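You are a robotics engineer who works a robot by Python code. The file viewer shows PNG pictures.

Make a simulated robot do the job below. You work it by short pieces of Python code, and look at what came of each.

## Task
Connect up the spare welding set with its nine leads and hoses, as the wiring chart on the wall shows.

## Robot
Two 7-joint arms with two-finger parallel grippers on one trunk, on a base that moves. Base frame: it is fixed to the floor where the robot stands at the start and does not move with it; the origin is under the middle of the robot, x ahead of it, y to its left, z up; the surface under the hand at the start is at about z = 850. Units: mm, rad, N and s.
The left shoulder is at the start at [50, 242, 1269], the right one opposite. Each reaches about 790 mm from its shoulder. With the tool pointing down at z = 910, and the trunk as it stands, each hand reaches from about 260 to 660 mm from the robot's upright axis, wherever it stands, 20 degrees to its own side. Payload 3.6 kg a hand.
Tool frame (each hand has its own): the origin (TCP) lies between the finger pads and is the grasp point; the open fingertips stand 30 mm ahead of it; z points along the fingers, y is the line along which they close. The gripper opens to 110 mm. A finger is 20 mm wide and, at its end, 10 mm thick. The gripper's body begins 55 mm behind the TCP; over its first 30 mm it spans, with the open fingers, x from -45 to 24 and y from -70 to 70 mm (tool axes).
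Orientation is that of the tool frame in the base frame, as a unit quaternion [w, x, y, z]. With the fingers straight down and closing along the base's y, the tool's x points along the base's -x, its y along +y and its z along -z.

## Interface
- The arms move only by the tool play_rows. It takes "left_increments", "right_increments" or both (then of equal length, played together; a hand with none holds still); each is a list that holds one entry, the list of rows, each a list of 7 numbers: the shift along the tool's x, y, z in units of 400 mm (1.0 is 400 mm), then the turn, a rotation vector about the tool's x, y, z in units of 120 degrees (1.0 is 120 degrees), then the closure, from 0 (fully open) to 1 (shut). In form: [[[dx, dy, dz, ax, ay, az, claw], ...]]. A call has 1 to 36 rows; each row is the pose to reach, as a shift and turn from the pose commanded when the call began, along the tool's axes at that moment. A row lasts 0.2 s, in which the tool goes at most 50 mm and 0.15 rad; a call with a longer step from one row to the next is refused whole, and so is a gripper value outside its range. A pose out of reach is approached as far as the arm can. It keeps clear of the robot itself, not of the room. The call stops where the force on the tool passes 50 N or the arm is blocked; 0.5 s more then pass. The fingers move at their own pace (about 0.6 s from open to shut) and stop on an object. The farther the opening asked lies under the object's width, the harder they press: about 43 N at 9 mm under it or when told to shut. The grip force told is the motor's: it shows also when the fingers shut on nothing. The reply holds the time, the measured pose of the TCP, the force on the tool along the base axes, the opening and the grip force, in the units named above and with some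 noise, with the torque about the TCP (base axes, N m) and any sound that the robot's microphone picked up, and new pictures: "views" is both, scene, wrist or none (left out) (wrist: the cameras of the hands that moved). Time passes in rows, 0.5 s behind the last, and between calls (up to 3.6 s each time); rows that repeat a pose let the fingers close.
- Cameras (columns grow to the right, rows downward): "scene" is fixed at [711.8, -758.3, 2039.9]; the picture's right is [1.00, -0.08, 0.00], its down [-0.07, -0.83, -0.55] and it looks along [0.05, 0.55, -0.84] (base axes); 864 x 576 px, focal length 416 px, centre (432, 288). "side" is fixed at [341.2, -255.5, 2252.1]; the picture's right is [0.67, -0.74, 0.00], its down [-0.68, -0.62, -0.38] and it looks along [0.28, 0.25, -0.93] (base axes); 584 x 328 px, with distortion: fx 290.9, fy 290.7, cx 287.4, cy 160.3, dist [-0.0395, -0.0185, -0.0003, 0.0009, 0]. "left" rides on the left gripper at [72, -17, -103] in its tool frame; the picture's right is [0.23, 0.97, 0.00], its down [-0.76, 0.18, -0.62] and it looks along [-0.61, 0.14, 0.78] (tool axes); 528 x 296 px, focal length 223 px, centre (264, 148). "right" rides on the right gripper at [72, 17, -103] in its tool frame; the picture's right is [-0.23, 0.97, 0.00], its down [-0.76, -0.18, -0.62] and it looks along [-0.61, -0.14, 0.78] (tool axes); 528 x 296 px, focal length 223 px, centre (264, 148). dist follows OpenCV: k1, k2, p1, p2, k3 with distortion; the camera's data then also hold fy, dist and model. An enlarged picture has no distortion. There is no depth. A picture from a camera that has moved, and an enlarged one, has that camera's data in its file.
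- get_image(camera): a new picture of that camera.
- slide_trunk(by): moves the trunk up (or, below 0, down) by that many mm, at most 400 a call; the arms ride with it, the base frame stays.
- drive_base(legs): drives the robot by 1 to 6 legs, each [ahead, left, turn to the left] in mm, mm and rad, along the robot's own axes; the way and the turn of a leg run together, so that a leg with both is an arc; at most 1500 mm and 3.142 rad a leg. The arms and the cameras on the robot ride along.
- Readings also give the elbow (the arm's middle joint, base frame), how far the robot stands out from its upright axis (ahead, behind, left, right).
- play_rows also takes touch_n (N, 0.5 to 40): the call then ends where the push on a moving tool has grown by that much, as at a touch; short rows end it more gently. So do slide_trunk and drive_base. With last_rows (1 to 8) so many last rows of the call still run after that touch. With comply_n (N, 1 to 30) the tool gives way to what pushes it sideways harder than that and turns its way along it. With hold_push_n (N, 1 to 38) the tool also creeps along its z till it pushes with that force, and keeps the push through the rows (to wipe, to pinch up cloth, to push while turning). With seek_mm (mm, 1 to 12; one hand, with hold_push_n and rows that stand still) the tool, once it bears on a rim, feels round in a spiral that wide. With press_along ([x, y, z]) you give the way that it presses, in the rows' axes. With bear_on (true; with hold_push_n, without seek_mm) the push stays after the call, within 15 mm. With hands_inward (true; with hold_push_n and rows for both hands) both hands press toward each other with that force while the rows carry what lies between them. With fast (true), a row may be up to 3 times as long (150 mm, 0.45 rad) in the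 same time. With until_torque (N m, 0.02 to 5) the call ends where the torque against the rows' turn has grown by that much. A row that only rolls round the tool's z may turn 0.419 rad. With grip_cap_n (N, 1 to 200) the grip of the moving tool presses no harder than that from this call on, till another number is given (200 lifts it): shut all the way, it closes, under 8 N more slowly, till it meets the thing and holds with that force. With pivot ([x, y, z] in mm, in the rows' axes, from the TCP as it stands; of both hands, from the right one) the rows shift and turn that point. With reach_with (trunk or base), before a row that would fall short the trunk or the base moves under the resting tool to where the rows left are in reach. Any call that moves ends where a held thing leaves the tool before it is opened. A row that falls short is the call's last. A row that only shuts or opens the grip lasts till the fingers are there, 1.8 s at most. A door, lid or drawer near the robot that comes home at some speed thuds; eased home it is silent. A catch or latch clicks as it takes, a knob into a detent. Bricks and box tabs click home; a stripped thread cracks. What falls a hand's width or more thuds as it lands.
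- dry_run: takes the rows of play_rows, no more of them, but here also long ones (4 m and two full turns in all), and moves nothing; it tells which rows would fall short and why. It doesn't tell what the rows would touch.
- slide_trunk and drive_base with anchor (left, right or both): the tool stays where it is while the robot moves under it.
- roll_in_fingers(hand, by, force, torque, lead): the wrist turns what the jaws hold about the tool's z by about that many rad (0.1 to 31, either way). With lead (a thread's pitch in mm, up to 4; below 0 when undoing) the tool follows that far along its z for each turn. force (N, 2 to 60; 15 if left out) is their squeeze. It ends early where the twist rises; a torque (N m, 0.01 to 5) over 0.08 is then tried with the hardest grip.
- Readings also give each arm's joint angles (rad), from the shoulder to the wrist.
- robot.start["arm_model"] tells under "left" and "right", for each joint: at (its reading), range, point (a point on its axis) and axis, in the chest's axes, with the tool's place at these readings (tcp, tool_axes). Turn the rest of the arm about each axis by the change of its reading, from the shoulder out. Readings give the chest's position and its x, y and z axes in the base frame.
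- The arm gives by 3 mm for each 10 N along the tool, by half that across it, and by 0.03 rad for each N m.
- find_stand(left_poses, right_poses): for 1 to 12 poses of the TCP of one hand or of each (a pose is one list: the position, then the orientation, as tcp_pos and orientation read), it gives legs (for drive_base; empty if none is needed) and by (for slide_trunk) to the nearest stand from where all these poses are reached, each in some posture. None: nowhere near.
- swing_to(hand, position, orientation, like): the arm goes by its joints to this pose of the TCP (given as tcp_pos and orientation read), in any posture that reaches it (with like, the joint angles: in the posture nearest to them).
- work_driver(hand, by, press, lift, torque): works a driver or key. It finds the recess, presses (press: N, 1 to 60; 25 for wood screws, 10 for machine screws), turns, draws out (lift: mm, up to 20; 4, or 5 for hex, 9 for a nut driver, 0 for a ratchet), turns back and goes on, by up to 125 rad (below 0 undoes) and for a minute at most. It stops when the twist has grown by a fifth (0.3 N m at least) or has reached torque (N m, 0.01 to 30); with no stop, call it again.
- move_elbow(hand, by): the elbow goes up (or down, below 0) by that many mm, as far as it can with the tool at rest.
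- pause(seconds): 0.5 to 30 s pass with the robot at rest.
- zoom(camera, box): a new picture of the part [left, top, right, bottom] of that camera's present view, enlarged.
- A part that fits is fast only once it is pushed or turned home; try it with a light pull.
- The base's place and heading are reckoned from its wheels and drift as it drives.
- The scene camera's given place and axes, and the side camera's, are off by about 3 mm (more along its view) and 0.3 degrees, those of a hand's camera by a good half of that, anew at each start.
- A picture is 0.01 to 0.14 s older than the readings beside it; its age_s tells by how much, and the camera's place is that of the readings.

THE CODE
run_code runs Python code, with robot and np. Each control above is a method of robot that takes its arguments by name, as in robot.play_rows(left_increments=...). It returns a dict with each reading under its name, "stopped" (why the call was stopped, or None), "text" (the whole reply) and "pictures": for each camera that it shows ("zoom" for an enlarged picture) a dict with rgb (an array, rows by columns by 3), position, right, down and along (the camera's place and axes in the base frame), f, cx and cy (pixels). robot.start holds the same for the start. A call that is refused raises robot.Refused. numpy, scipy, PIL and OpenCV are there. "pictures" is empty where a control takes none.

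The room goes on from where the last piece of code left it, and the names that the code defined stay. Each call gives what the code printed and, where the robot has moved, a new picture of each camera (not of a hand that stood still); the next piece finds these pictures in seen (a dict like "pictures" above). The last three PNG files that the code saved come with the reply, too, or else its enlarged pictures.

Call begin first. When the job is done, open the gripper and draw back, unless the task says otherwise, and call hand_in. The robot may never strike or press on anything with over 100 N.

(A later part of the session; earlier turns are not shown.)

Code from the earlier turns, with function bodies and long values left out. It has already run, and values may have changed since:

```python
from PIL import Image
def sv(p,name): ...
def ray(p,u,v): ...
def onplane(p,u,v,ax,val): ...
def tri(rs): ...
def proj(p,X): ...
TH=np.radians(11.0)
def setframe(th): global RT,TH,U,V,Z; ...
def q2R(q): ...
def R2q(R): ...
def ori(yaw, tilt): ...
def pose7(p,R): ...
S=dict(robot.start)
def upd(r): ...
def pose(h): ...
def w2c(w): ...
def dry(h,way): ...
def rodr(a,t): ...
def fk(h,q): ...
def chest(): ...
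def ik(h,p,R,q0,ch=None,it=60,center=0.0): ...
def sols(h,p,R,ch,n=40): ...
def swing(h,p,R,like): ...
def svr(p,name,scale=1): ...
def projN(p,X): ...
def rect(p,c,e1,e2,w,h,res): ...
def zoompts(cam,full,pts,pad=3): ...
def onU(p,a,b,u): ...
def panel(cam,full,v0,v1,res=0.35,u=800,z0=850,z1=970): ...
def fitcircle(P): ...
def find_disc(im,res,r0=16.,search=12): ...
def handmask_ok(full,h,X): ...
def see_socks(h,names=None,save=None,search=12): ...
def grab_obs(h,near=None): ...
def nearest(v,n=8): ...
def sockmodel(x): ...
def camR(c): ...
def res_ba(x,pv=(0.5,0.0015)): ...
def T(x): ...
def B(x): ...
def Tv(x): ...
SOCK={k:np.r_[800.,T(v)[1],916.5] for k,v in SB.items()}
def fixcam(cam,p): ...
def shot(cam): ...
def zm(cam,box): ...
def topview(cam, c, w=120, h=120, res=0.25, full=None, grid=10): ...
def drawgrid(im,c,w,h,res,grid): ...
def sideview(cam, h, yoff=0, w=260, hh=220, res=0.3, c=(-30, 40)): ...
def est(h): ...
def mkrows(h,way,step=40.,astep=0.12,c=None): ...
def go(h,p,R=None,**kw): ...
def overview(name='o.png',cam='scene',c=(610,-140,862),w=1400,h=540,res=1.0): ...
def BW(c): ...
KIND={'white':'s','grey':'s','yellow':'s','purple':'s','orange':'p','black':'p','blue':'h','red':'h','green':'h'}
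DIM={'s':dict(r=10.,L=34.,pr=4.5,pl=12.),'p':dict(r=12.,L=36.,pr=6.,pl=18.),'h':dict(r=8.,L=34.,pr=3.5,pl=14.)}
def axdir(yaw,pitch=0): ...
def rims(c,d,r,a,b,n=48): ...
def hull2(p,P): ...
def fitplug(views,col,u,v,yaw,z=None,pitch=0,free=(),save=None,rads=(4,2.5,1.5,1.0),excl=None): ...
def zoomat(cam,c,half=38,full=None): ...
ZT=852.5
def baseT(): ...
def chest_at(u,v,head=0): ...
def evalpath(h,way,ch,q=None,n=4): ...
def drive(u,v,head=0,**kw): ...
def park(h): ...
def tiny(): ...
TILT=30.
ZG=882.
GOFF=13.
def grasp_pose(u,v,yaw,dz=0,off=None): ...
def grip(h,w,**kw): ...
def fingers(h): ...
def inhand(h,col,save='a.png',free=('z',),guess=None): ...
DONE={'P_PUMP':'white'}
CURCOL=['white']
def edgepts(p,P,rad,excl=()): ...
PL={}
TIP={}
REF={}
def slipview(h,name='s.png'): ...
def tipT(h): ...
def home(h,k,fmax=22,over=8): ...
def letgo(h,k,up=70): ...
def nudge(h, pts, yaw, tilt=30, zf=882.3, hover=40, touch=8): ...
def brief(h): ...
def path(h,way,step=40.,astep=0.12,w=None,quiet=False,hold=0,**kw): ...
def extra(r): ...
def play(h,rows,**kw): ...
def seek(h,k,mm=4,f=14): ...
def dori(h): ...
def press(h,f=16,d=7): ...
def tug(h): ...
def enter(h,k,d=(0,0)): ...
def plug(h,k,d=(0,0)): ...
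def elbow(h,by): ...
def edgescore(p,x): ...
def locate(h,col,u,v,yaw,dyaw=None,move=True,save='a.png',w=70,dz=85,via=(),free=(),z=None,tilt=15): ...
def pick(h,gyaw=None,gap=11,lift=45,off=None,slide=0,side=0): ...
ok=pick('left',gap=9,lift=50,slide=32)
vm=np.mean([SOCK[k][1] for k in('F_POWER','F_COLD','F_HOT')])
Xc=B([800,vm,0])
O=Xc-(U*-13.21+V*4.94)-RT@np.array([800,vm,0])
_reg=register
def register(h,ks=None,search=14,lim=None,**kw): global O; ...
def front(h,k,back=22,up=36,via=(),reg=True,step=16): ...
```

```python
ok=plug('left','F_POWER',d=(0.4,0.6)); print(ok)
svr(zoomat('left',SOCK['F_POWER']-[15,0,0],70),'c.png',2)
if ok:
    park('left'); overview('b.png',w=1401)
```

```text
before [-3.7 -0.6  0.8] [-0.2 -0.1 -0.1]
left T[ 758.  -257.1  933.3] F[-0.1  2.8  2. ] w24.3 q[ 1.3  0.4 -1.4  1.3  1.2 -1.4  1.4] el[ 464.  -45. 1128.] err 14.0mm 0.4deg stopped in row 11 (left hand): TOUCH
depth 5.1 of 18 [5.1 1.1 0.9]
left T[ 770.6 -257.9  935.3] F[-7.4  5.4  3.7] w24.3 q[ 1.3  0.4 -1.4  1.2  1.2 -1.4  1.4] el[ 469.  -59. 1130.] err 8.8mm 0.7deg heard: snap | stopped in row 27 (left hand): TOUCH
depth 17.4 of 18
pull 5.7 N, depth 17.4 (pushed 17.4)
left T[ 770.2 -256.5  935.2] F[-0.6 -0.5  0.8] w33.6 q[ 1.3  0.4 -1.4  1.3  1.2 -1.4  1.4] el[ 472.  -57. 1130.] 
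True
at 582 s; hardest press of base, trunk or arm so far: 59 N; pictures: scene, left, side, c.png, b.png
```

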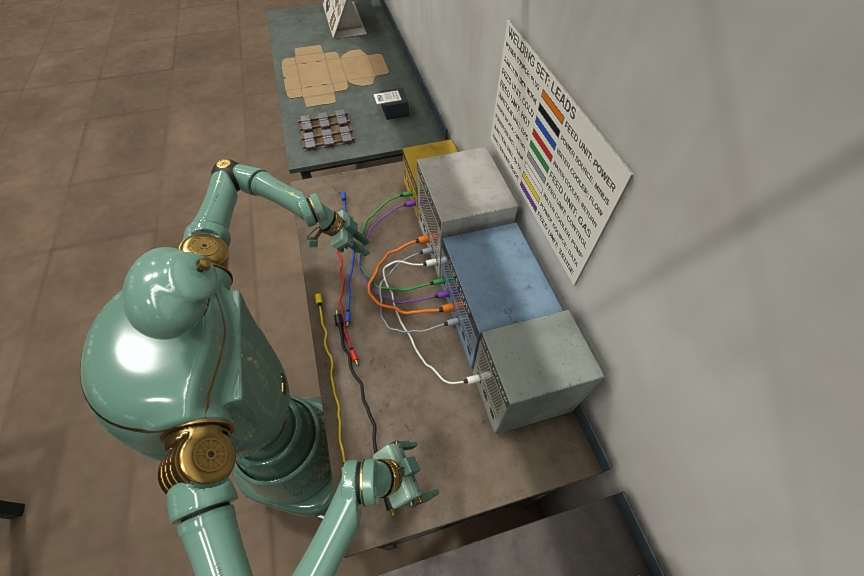

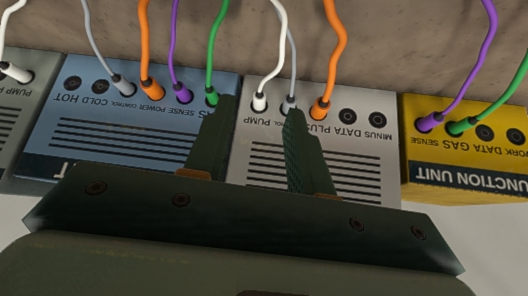

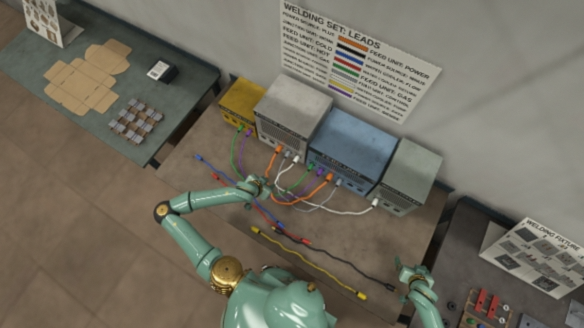

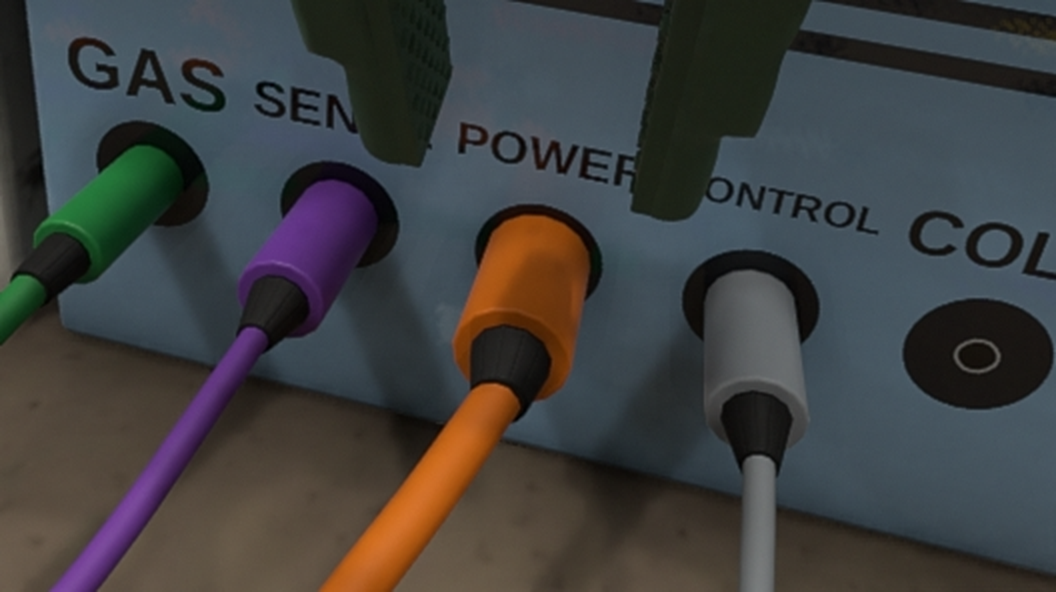

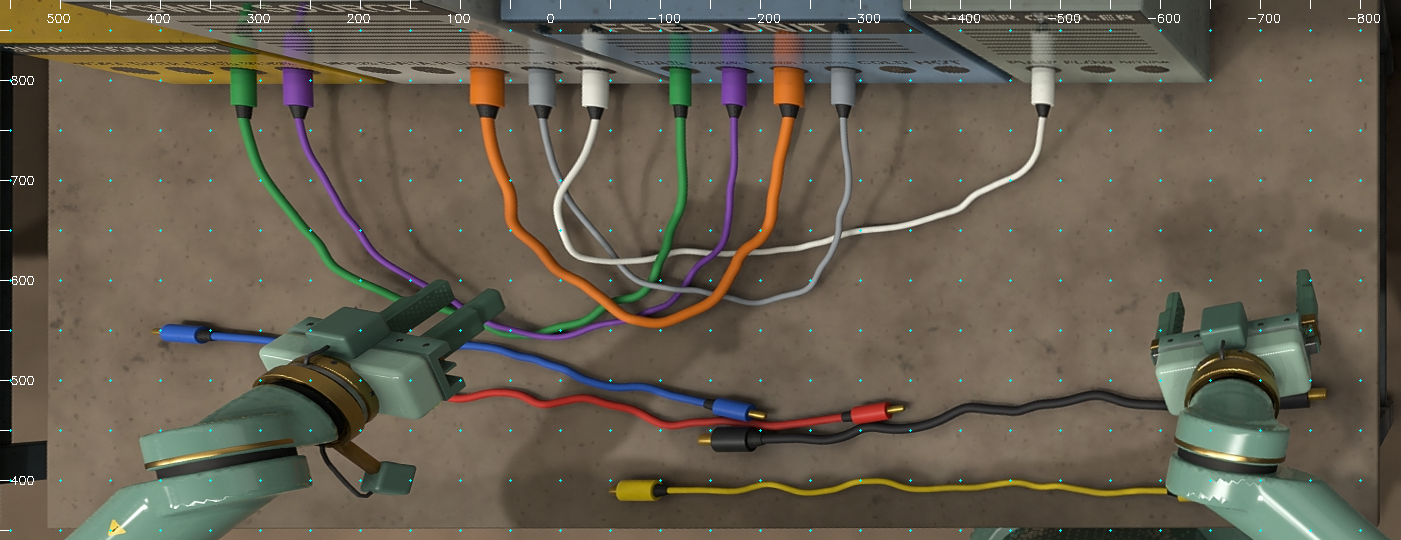

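```python
go('left',B([470,-200,1060]),ori(-60,-5),w=110); 
im,_=topview('left',[450,-250,860],340,170,0.3,grid=20); Image.fromarray(im).save('a.png')
sv(zoomat('scene',[450,-240,860],150),'b.png')
```

```text
left T[ 469.8 -198.8 1059.7] F[0.1 0.4 0.4] w110.0 q[ 1.7  0.8 -1.5  2.3  2.4 -2.1  1.2] el[ 417.   68. 1229.] err 1.2mm 0.3deg
at 584 s; hardest press of base, trunk or arm so far: 59 N; pictures: scene, left, side, a.png, b.png
```

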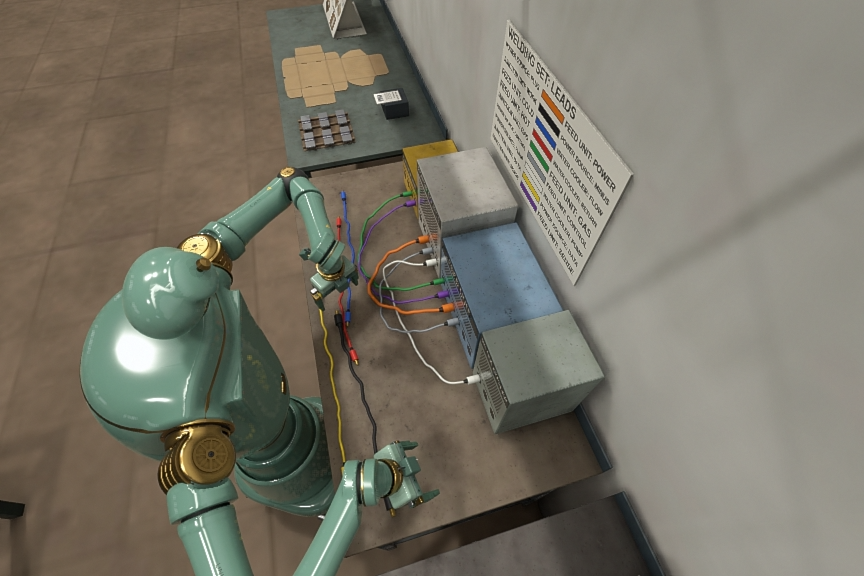

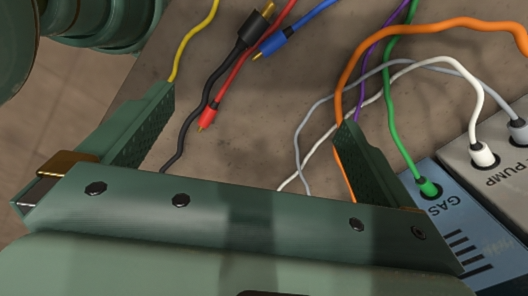

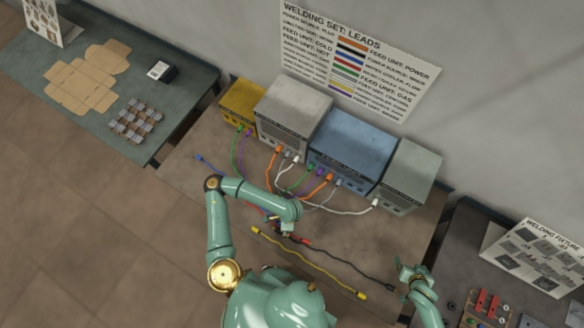

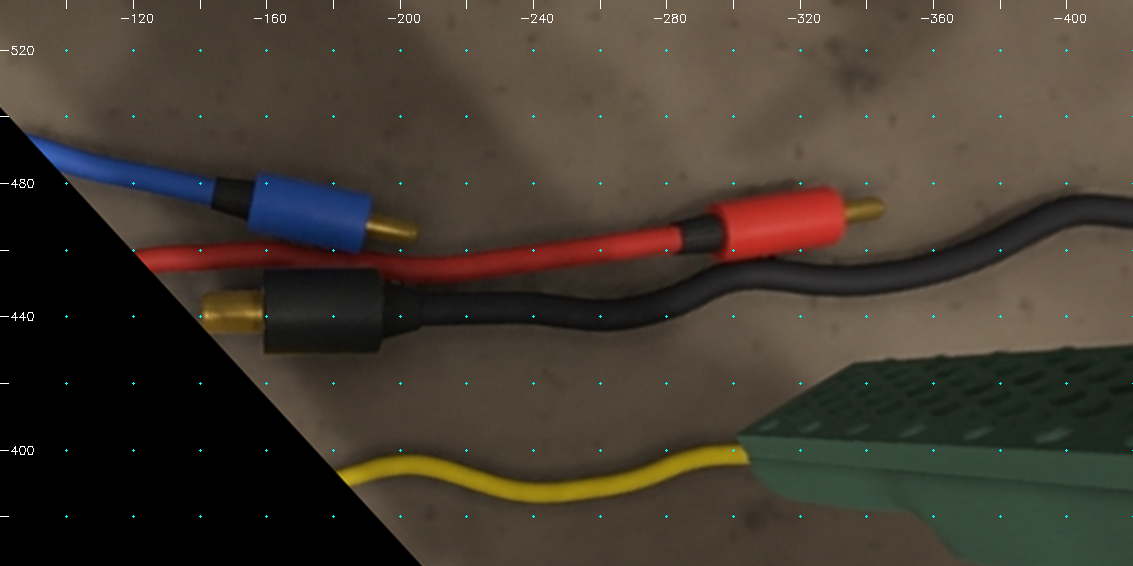

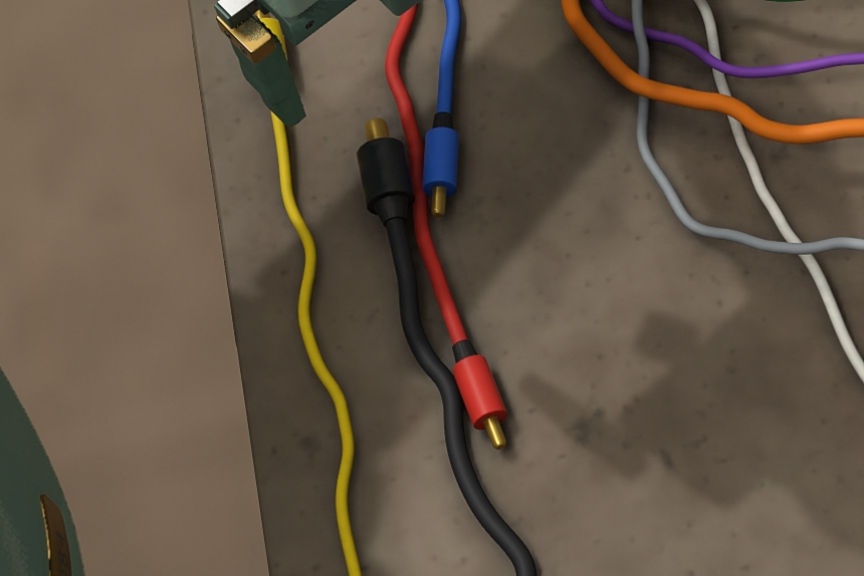

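```python
go('left',B([490,-340,980]),ori(-80,25),w=0,quiet=True); print(brief('left'))
print(nudge('left',[(487,-366),(445,-362),(444,-335)],-88,hover=45))
x=locate('left','red',468,-314,-82,dyaw=0,tilt=5,dz=100,w=90)
im,_=topview('left',[450,-290,860],240,150,0.25,grid=10); Image.fromarray(im).save('b.png'); print(brief('left'))
```

```text
left T[ 490.9 -338.2  979.4] F[-0.1 -0.7  0.8] w0.1 q[ 1.1  0.6 -1.2  2.2  1.7 -1.7  0.6] el[ 422.   17. 1086.]
elbow raised 1041.7 -> 1138.1
True
plug red [ 465.3 -311.2  861.4  -82.4   -0. ] rms 0.36
left T[ 465.  -289.4  982.9] F[0.4 0.4 0.5] w89.5 q[ 1.7  0.6 -1.8  2.3  1.9 -1.6  0.7] el[ 461.   11. 1226.]
at 598 s; hardest press of base, trunk or arm so far: 59 N; pictures: scene, left, side, a.png, b.png
```

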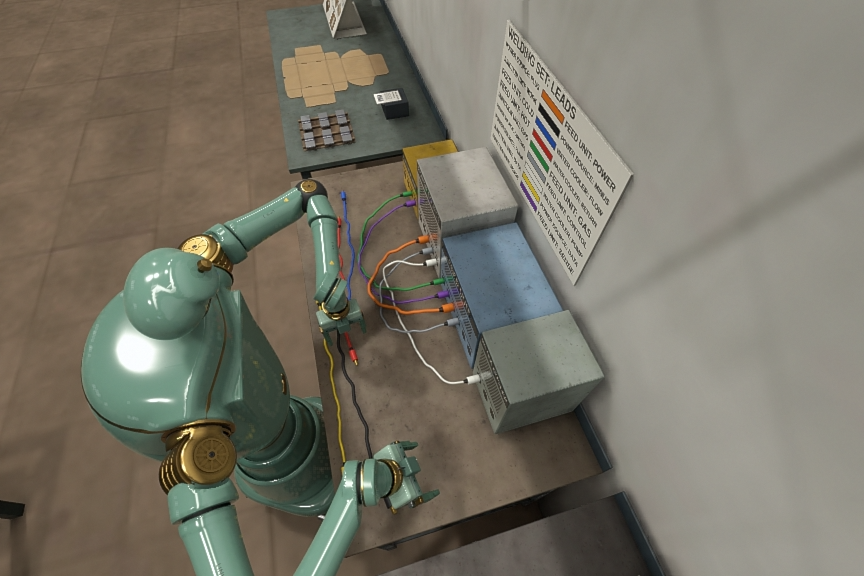

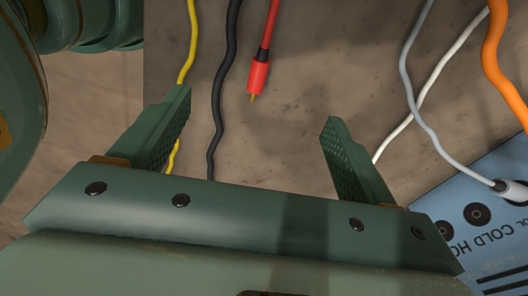

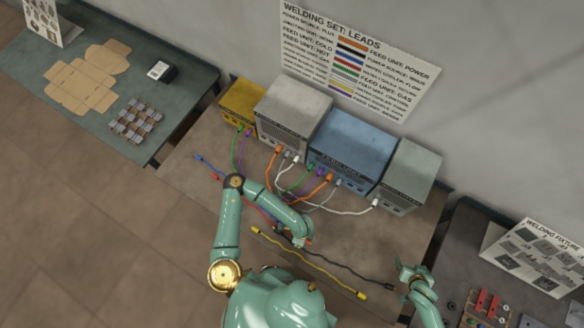

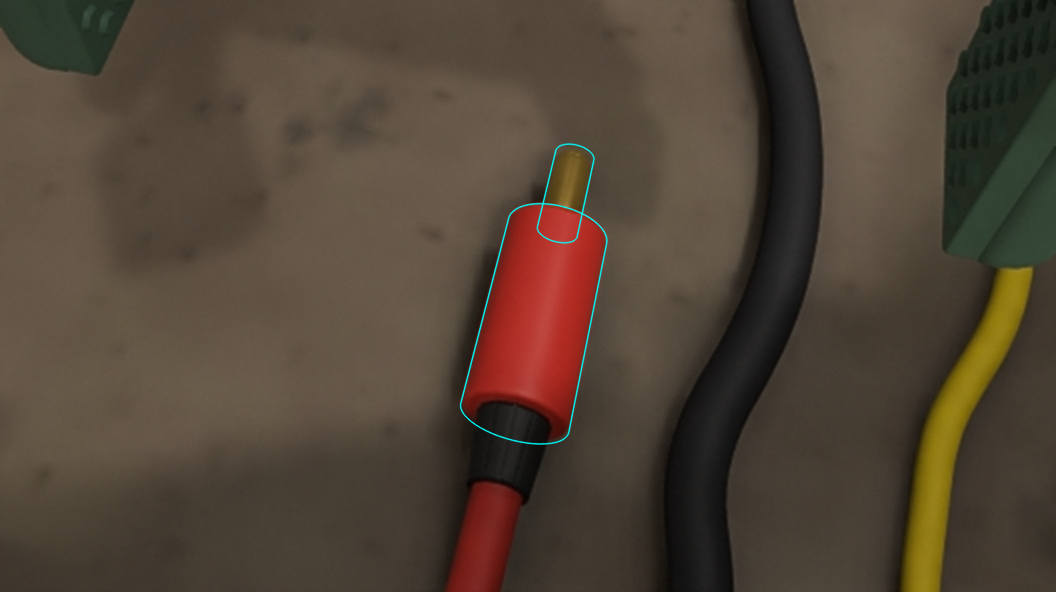

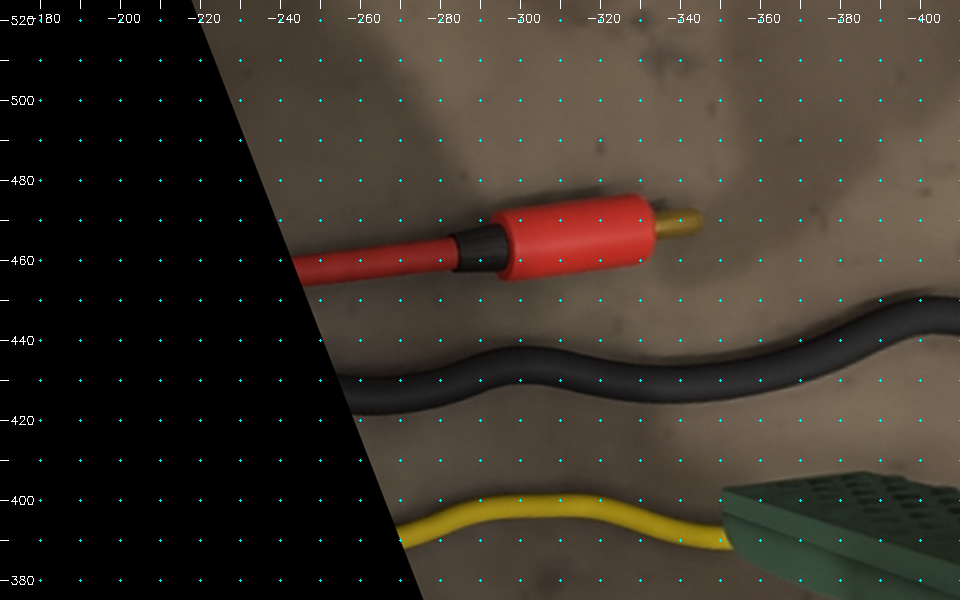

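```python
ok=pick('left',gap=9,lift=45)
if ok:
    path('left',[(B([490,-470,935]),ori(-82,30))],step=16)
    r=drive(125,-600,touch_n=12)
    print(brief('left')); slipview('left'); overview('b.png',w=1401)
```

```text
left T[ 463.  -300.2  881.5] F[-1.1  0.1  2.2] w26.3 q[ 1.2  0.8 -1.7  2.2  1.3 -1.   0.3] el[ 392.   70. 1115.] err 3.7mm 0.3deg stopped in row 8 (left hand): TOUCH
left T[ 463.8 -297.8  881.8] F[0.6 0.1 0.3] w16.2 q[ 1.2  0.8 -1.7  2.2  1.3 -1.   0.3] el[ 392.   70. 1118.] 
touch z 881.5 tip [ 46.5   0.  -20. ]
left T[ 490.2 -471.   935.5] F[ 0.2  1.  -1. ] w15.8 q[ 1.3  0.3 -1.6  1.9  1.4 -1.2  0.6] el[ 475.  -88. 1122.] err 1.1mm 0.4deg 
base [ 123.3 -599.2    0. ] -0.61  
left T[ 490.8 -691.   934.1] F[ 0.4  1.6 -0.4] w15.8 q[ 1.3  0.3 -1.6  1.9  1.4 -1.2  0.6] el[ 477. -308. 1121.]
at 613 s; hardest press of base, trunk or arm so far: 59 N; pictures: scene, right, left, side, s.png, b.png
```

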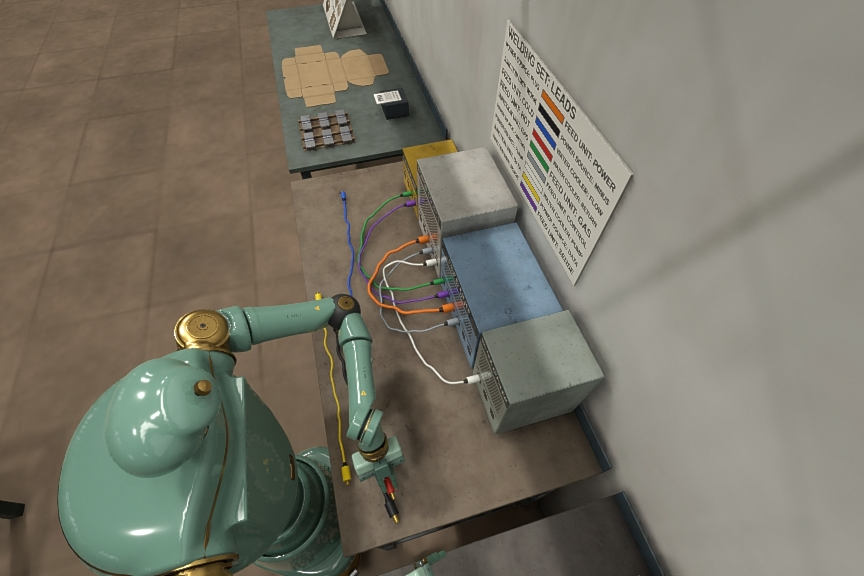

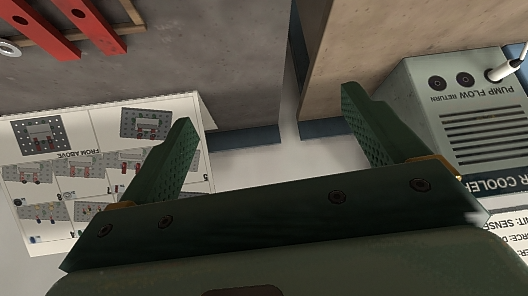

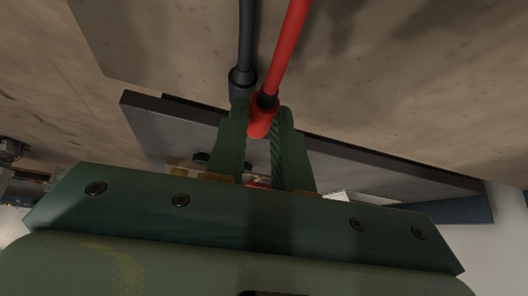

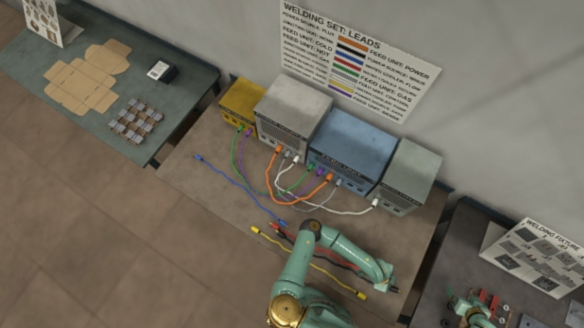

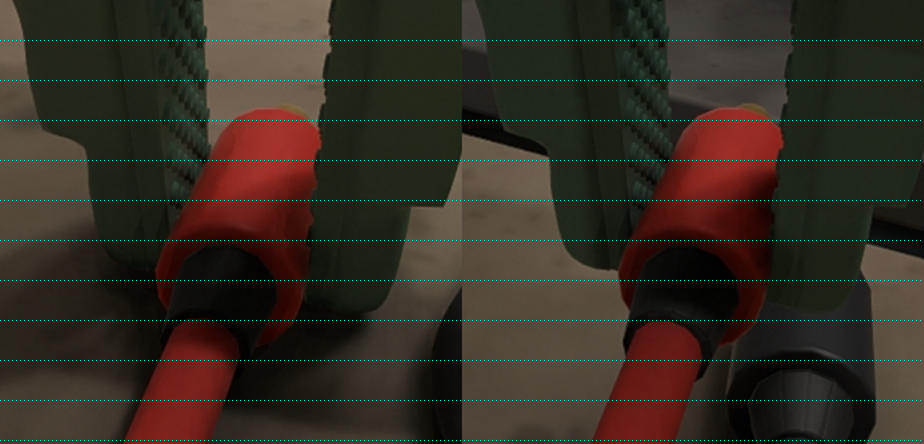

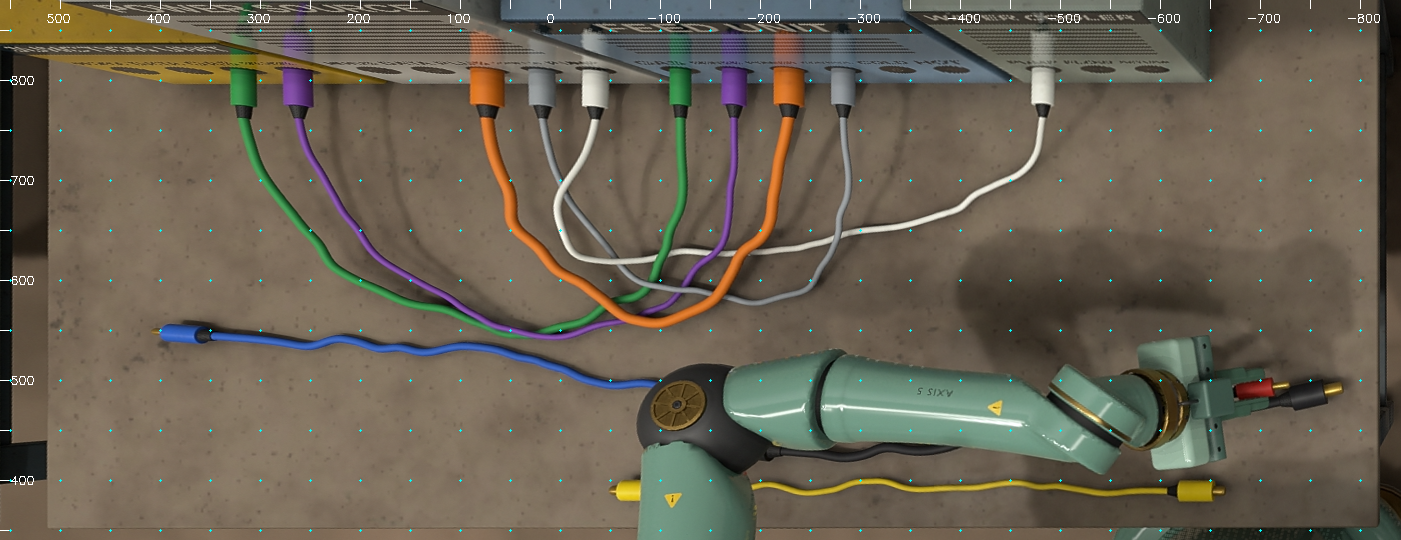

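```python
sv(zoomat('side',[470,-200,860],130),'a.png')
dry('left',[(B([540,-770,935]),ori(-80,30))])
path('left',[(B([530,-770,935]),ori(-80,30))],step=12)
sv(zoomat('side',[470,-250,860],130),'b.png'); print(brief('right'))
```

```text
2 every row is in reach
left T[ 529.5 -770.3  935.7] F[-0.4  0.3  0. ] w15.8 q[ 1.3  0.  -1.6  1.5  1.5 -1.2  0.5] el[ 480. -388. 1122.] err 0.9mm 0.4deg 
right T[ 567.6 -934.9 1060.9] F[-0.1  0.3  0.6] w99.6 q[ 0.9  1.4 -0.7  2.3  1.5 -1.4  1.1] el[  246. -1144.  1185.]
at 615 s; hardest press of base, trunk or arm so far: 59 N; pictures: scene, left, side, a.png, b.png
```

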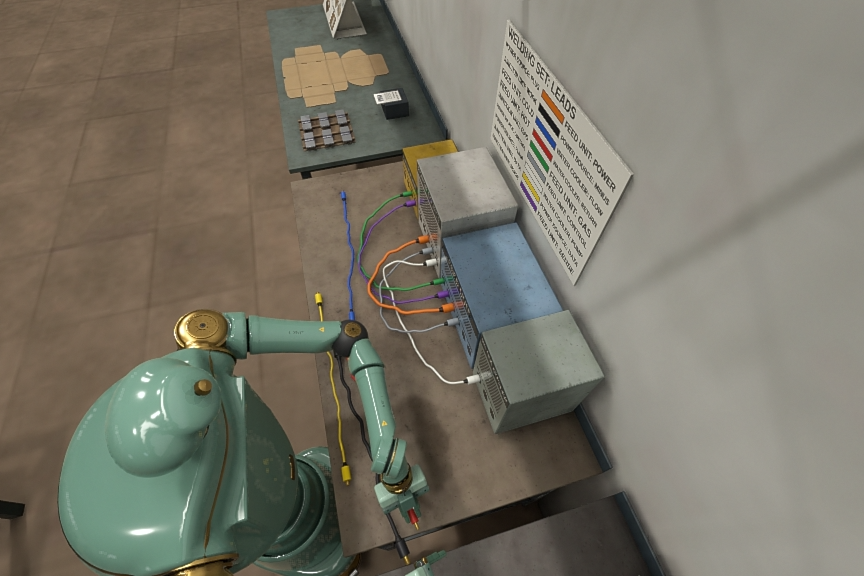

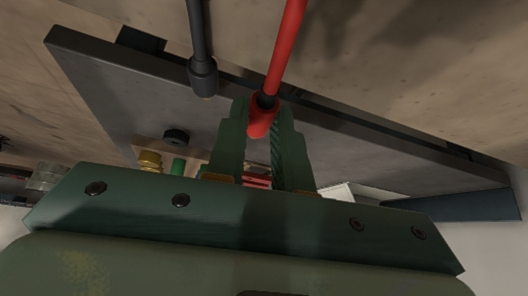

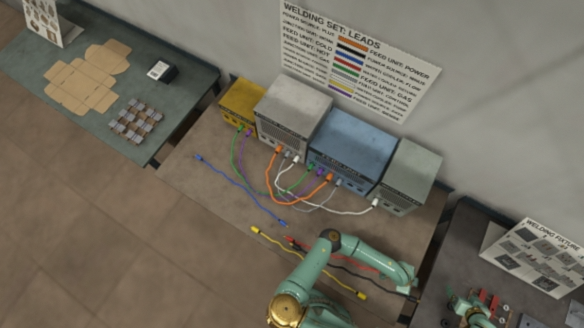

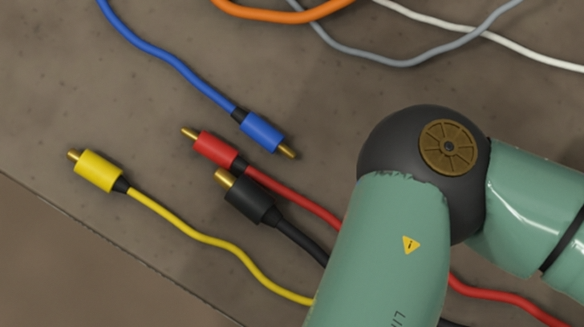

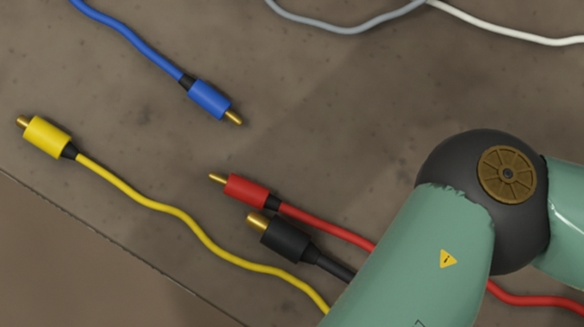

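```python
path('left',[(B([600,-700,965]),ori(-65,30)),(B([690,-610,975]),ori(-40,30))],step=14,astep=0.08)
sv(zoomat('side',[470,-280,860],130),'a.png'); sv(zoomat('scene',[490,-800,860],100),'b.png')
```

```text
left T[ 691.6 -607.3  976.3] F[ 0.6  0.3 -0.5] w15.8 q[ 1.4  0.3 -1.5  1.5  1.4 -1.3  0.9] el[ 487. -291. 1159.] err 3.4mm 0.1deg
at 619 s; hardest press of base, trunk or arm so far: 59 N; pictures: scene, left, side, a.png, b.png
```

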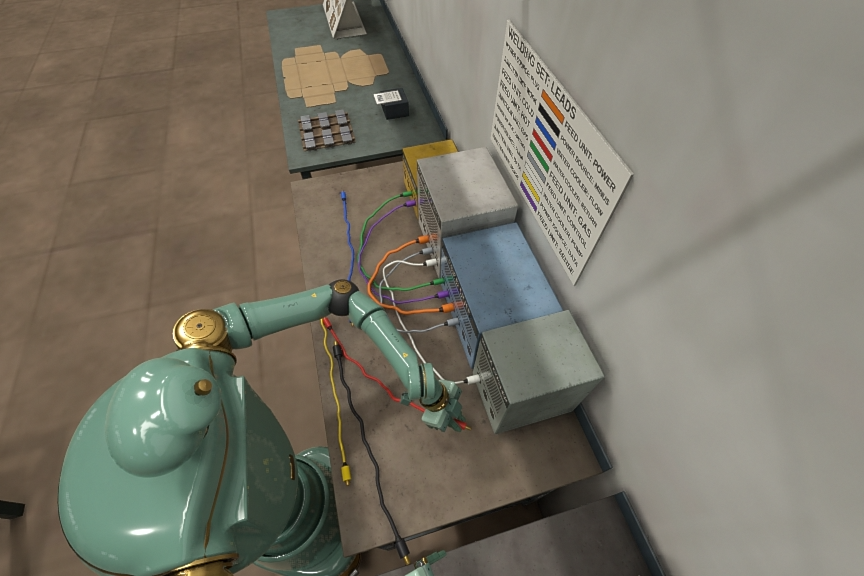

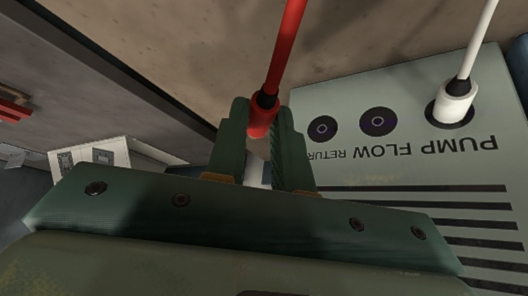

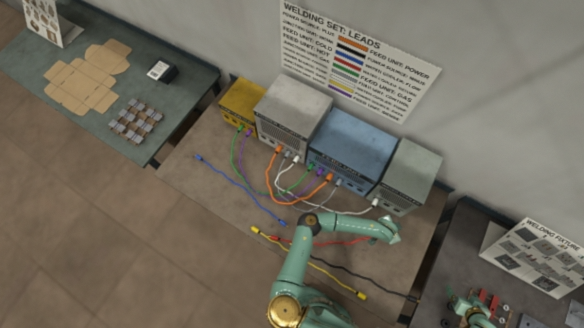

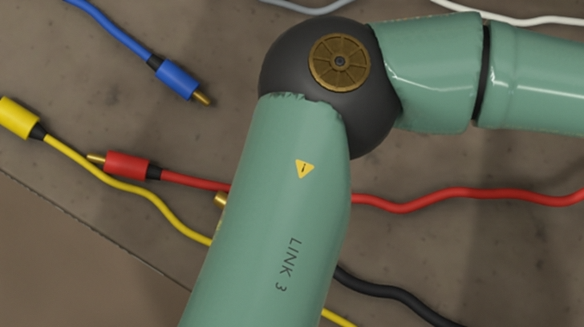

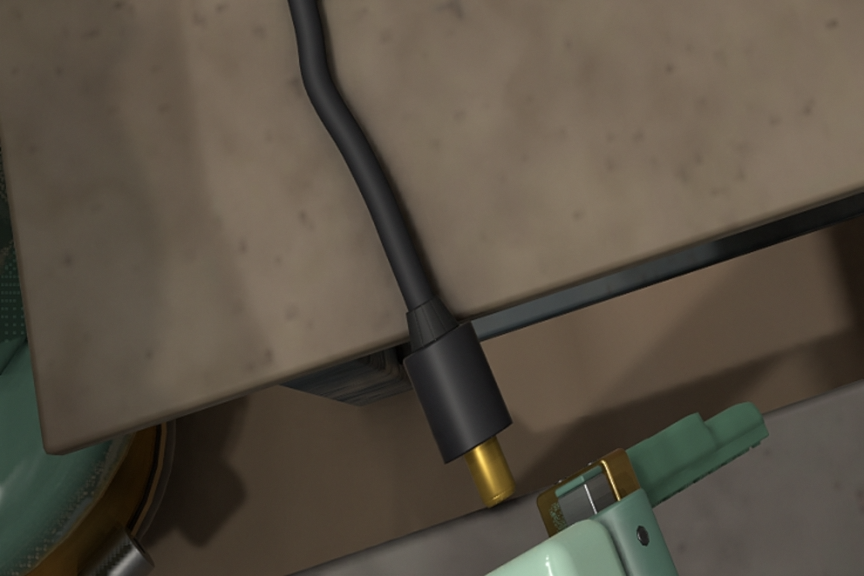

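```python
sv(zoomat('scene',[440,-260,860],110),'a.png'); overview('b.png',w=1401);
```

```text
at 619 s; hardest press of base, trunk or arm so far: 59 N; pictures: a.png, b.png
```

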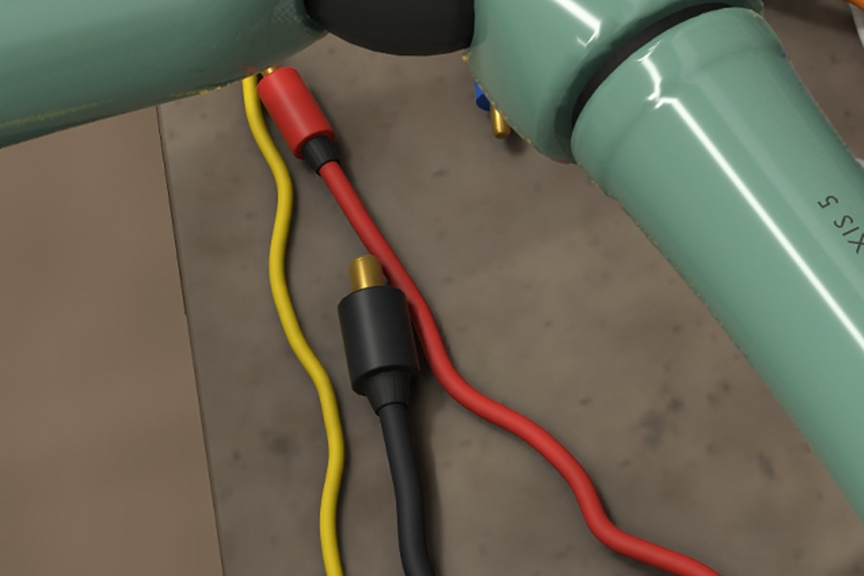

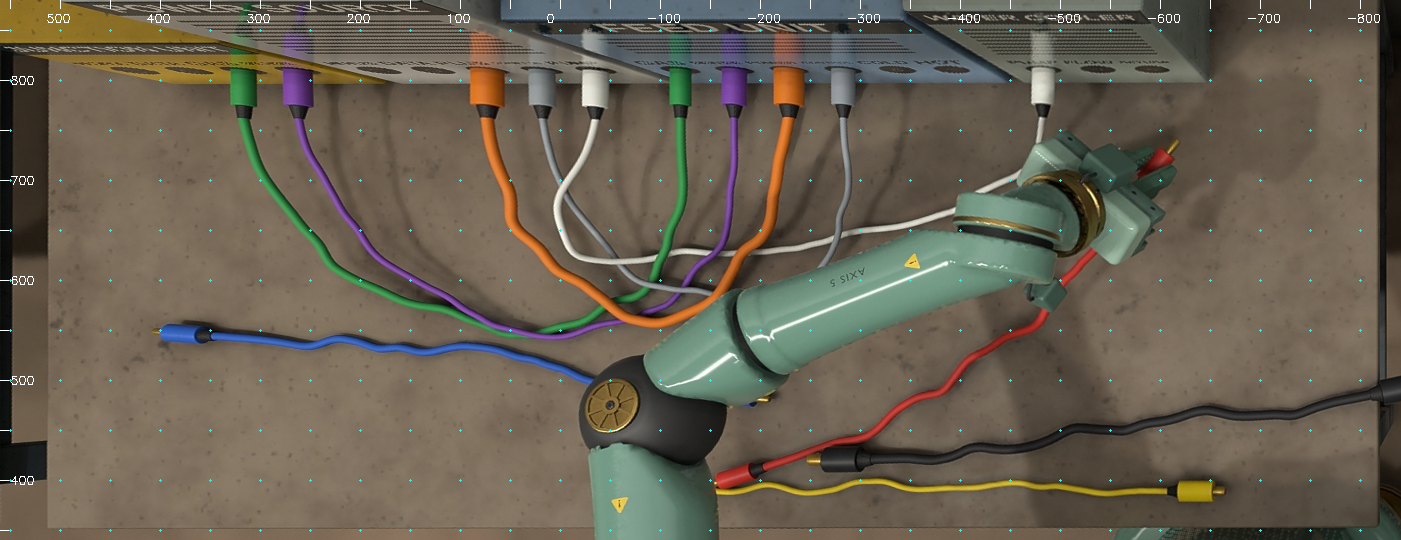

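```python
path('left',[(B(SOCK['C_RETURN']-TIP['left']+[-30,0,36]),ori(0,30))],step=10,astep=0.07)
register('left',['C_FLOW','F_HOT','F_COLD'],search=16,save='c.png')
slipview('left'); overview('b.png',w=1401);
```

```text
left T[ 723.6 -606.1  973.3] F[-0.4 -0.6 -0.5] w15.8 q[ 1.5  0.1 -1.6  1.3  1.4 -1.6  1.7] el[ 495. -354. 1169.] err 0.9mm 0.1deg 
register left n=3 du 0.08 dv -0.14 dyaw 0.04 dz 0.12 rms 0.06
at 625 s; hardest press of base, trunk or arm so far: 59 N; pictures: scene, left, side, c.png, s.png, b.png
```

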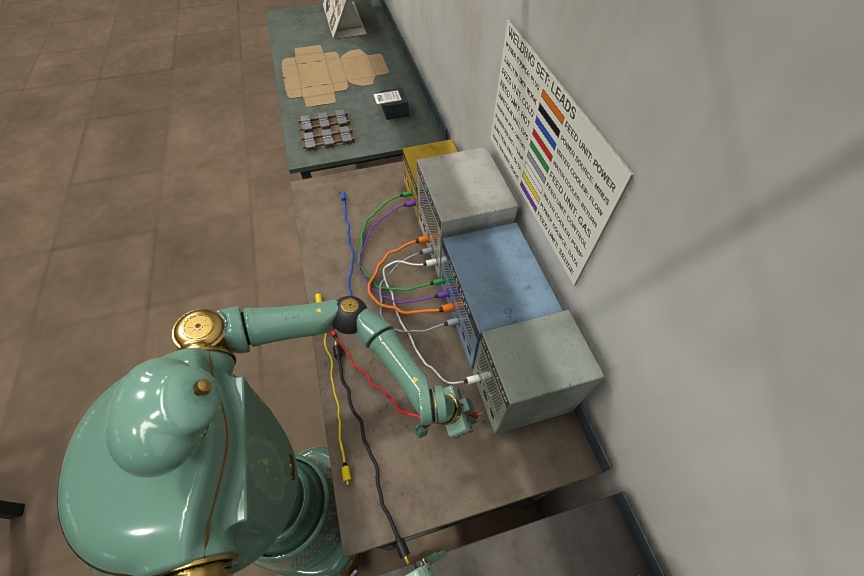

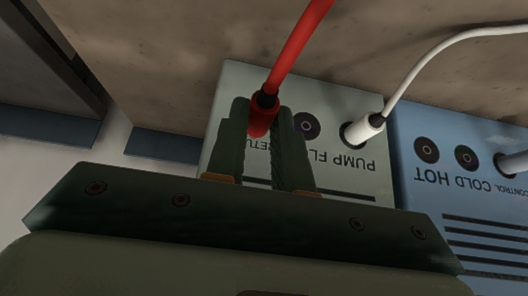

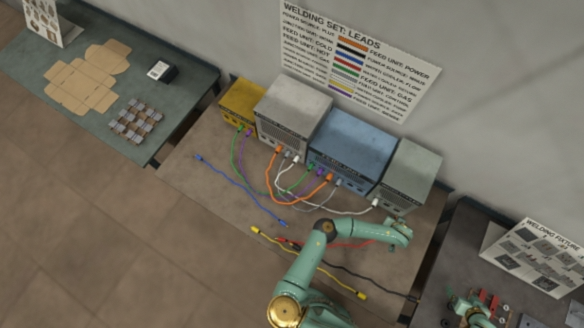

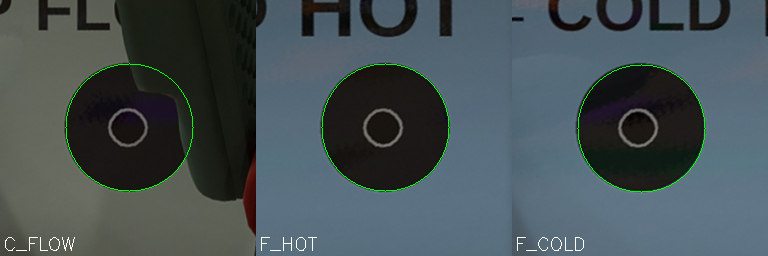

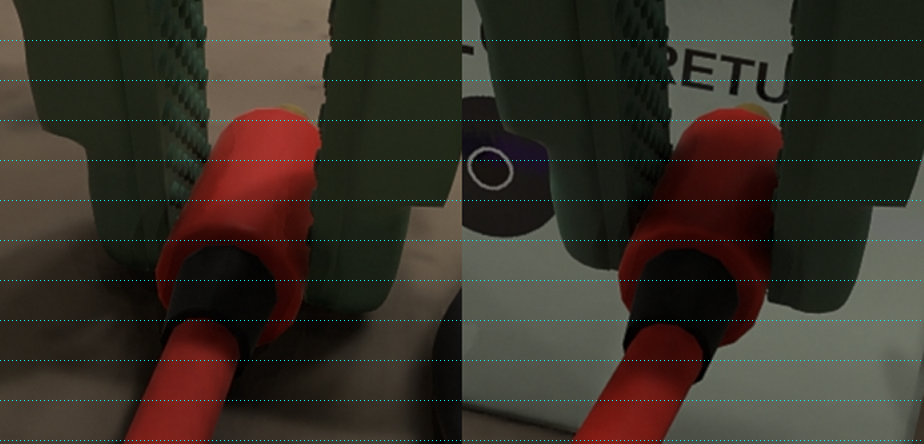

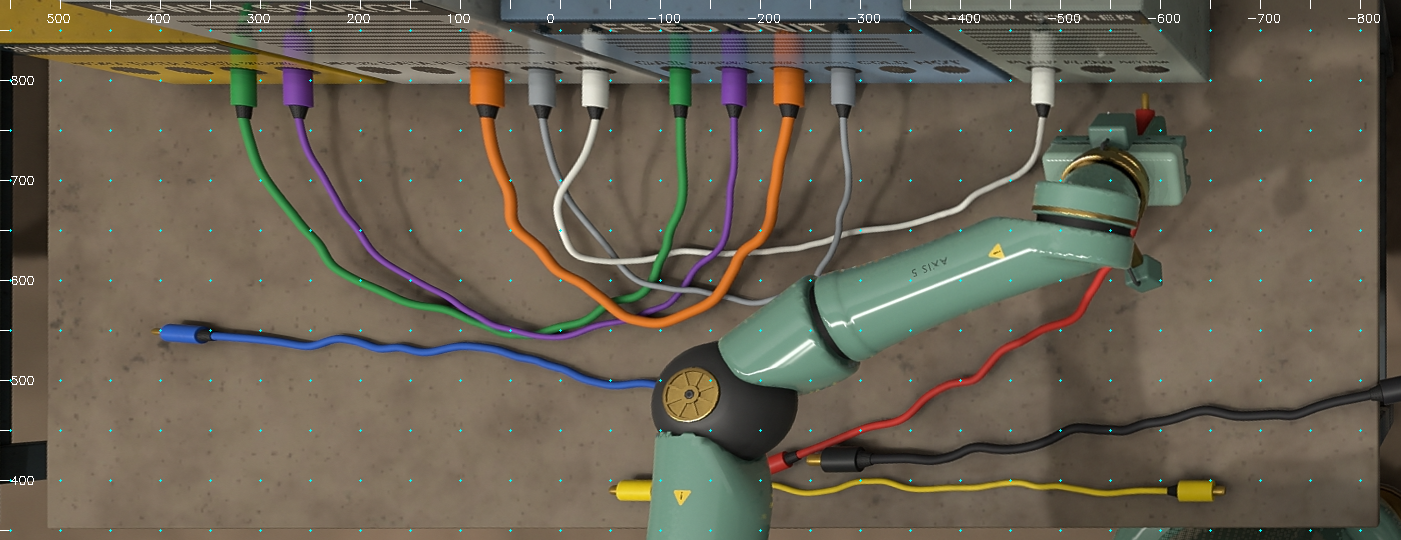

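```python
ok=plug('left','C_RETURN',d=(0.4,0.7)); print(ok)
svr(zoomat('left',SOCK['C_RETURN']-[15,-20,0],70),'c.png',2)
if ok:
    go('left',B([660,-520,1050]),ori(-10,30),quiet=True); park('left'); overview('b.png',w=1401,cam='side')
```

```text
before [-3.8  0.2 -0.1] [-0.1 -0.  -0.2]
left T[ 764.7 -604.   939. ] F[-0.8 -0.1 -1.4] w15.8 q[ 1.4  0.  -1.6  1.   1.3 -1.4  1.5] el[ 488. -380. 1150.] err 6.1mm 0.1deg stopped in row 16 (left hand): TOUCH
depth 11.2 of 16 [11.2  2.2  2.5]
left T[ 770.7 -605.5  937.1] F[-18.9   4.1  -0.5] w15.8 q[ 1.4 -0.  -1.6  0.9  1.3 -1.4  1.5] el[ 489. -393. 1155.] err 7.2mm 0.8deg heard: snap
depth 16.9 of 16
pull 6.4 N, depth 16.2 (pushed 16.9)
left T[ 769.6 -605.1  938.6] F[ 0.9 -0.9 -0.6] w26.0 q[ 1.4  0.  -1.6  1.   1.3 -1.4  1.5] el[ 489. -389. 1149.] 
True
at 647 s; hardest press of base, trunk or arm so far: 59 N; pictures: scene, left, side, c.png, b.png
```

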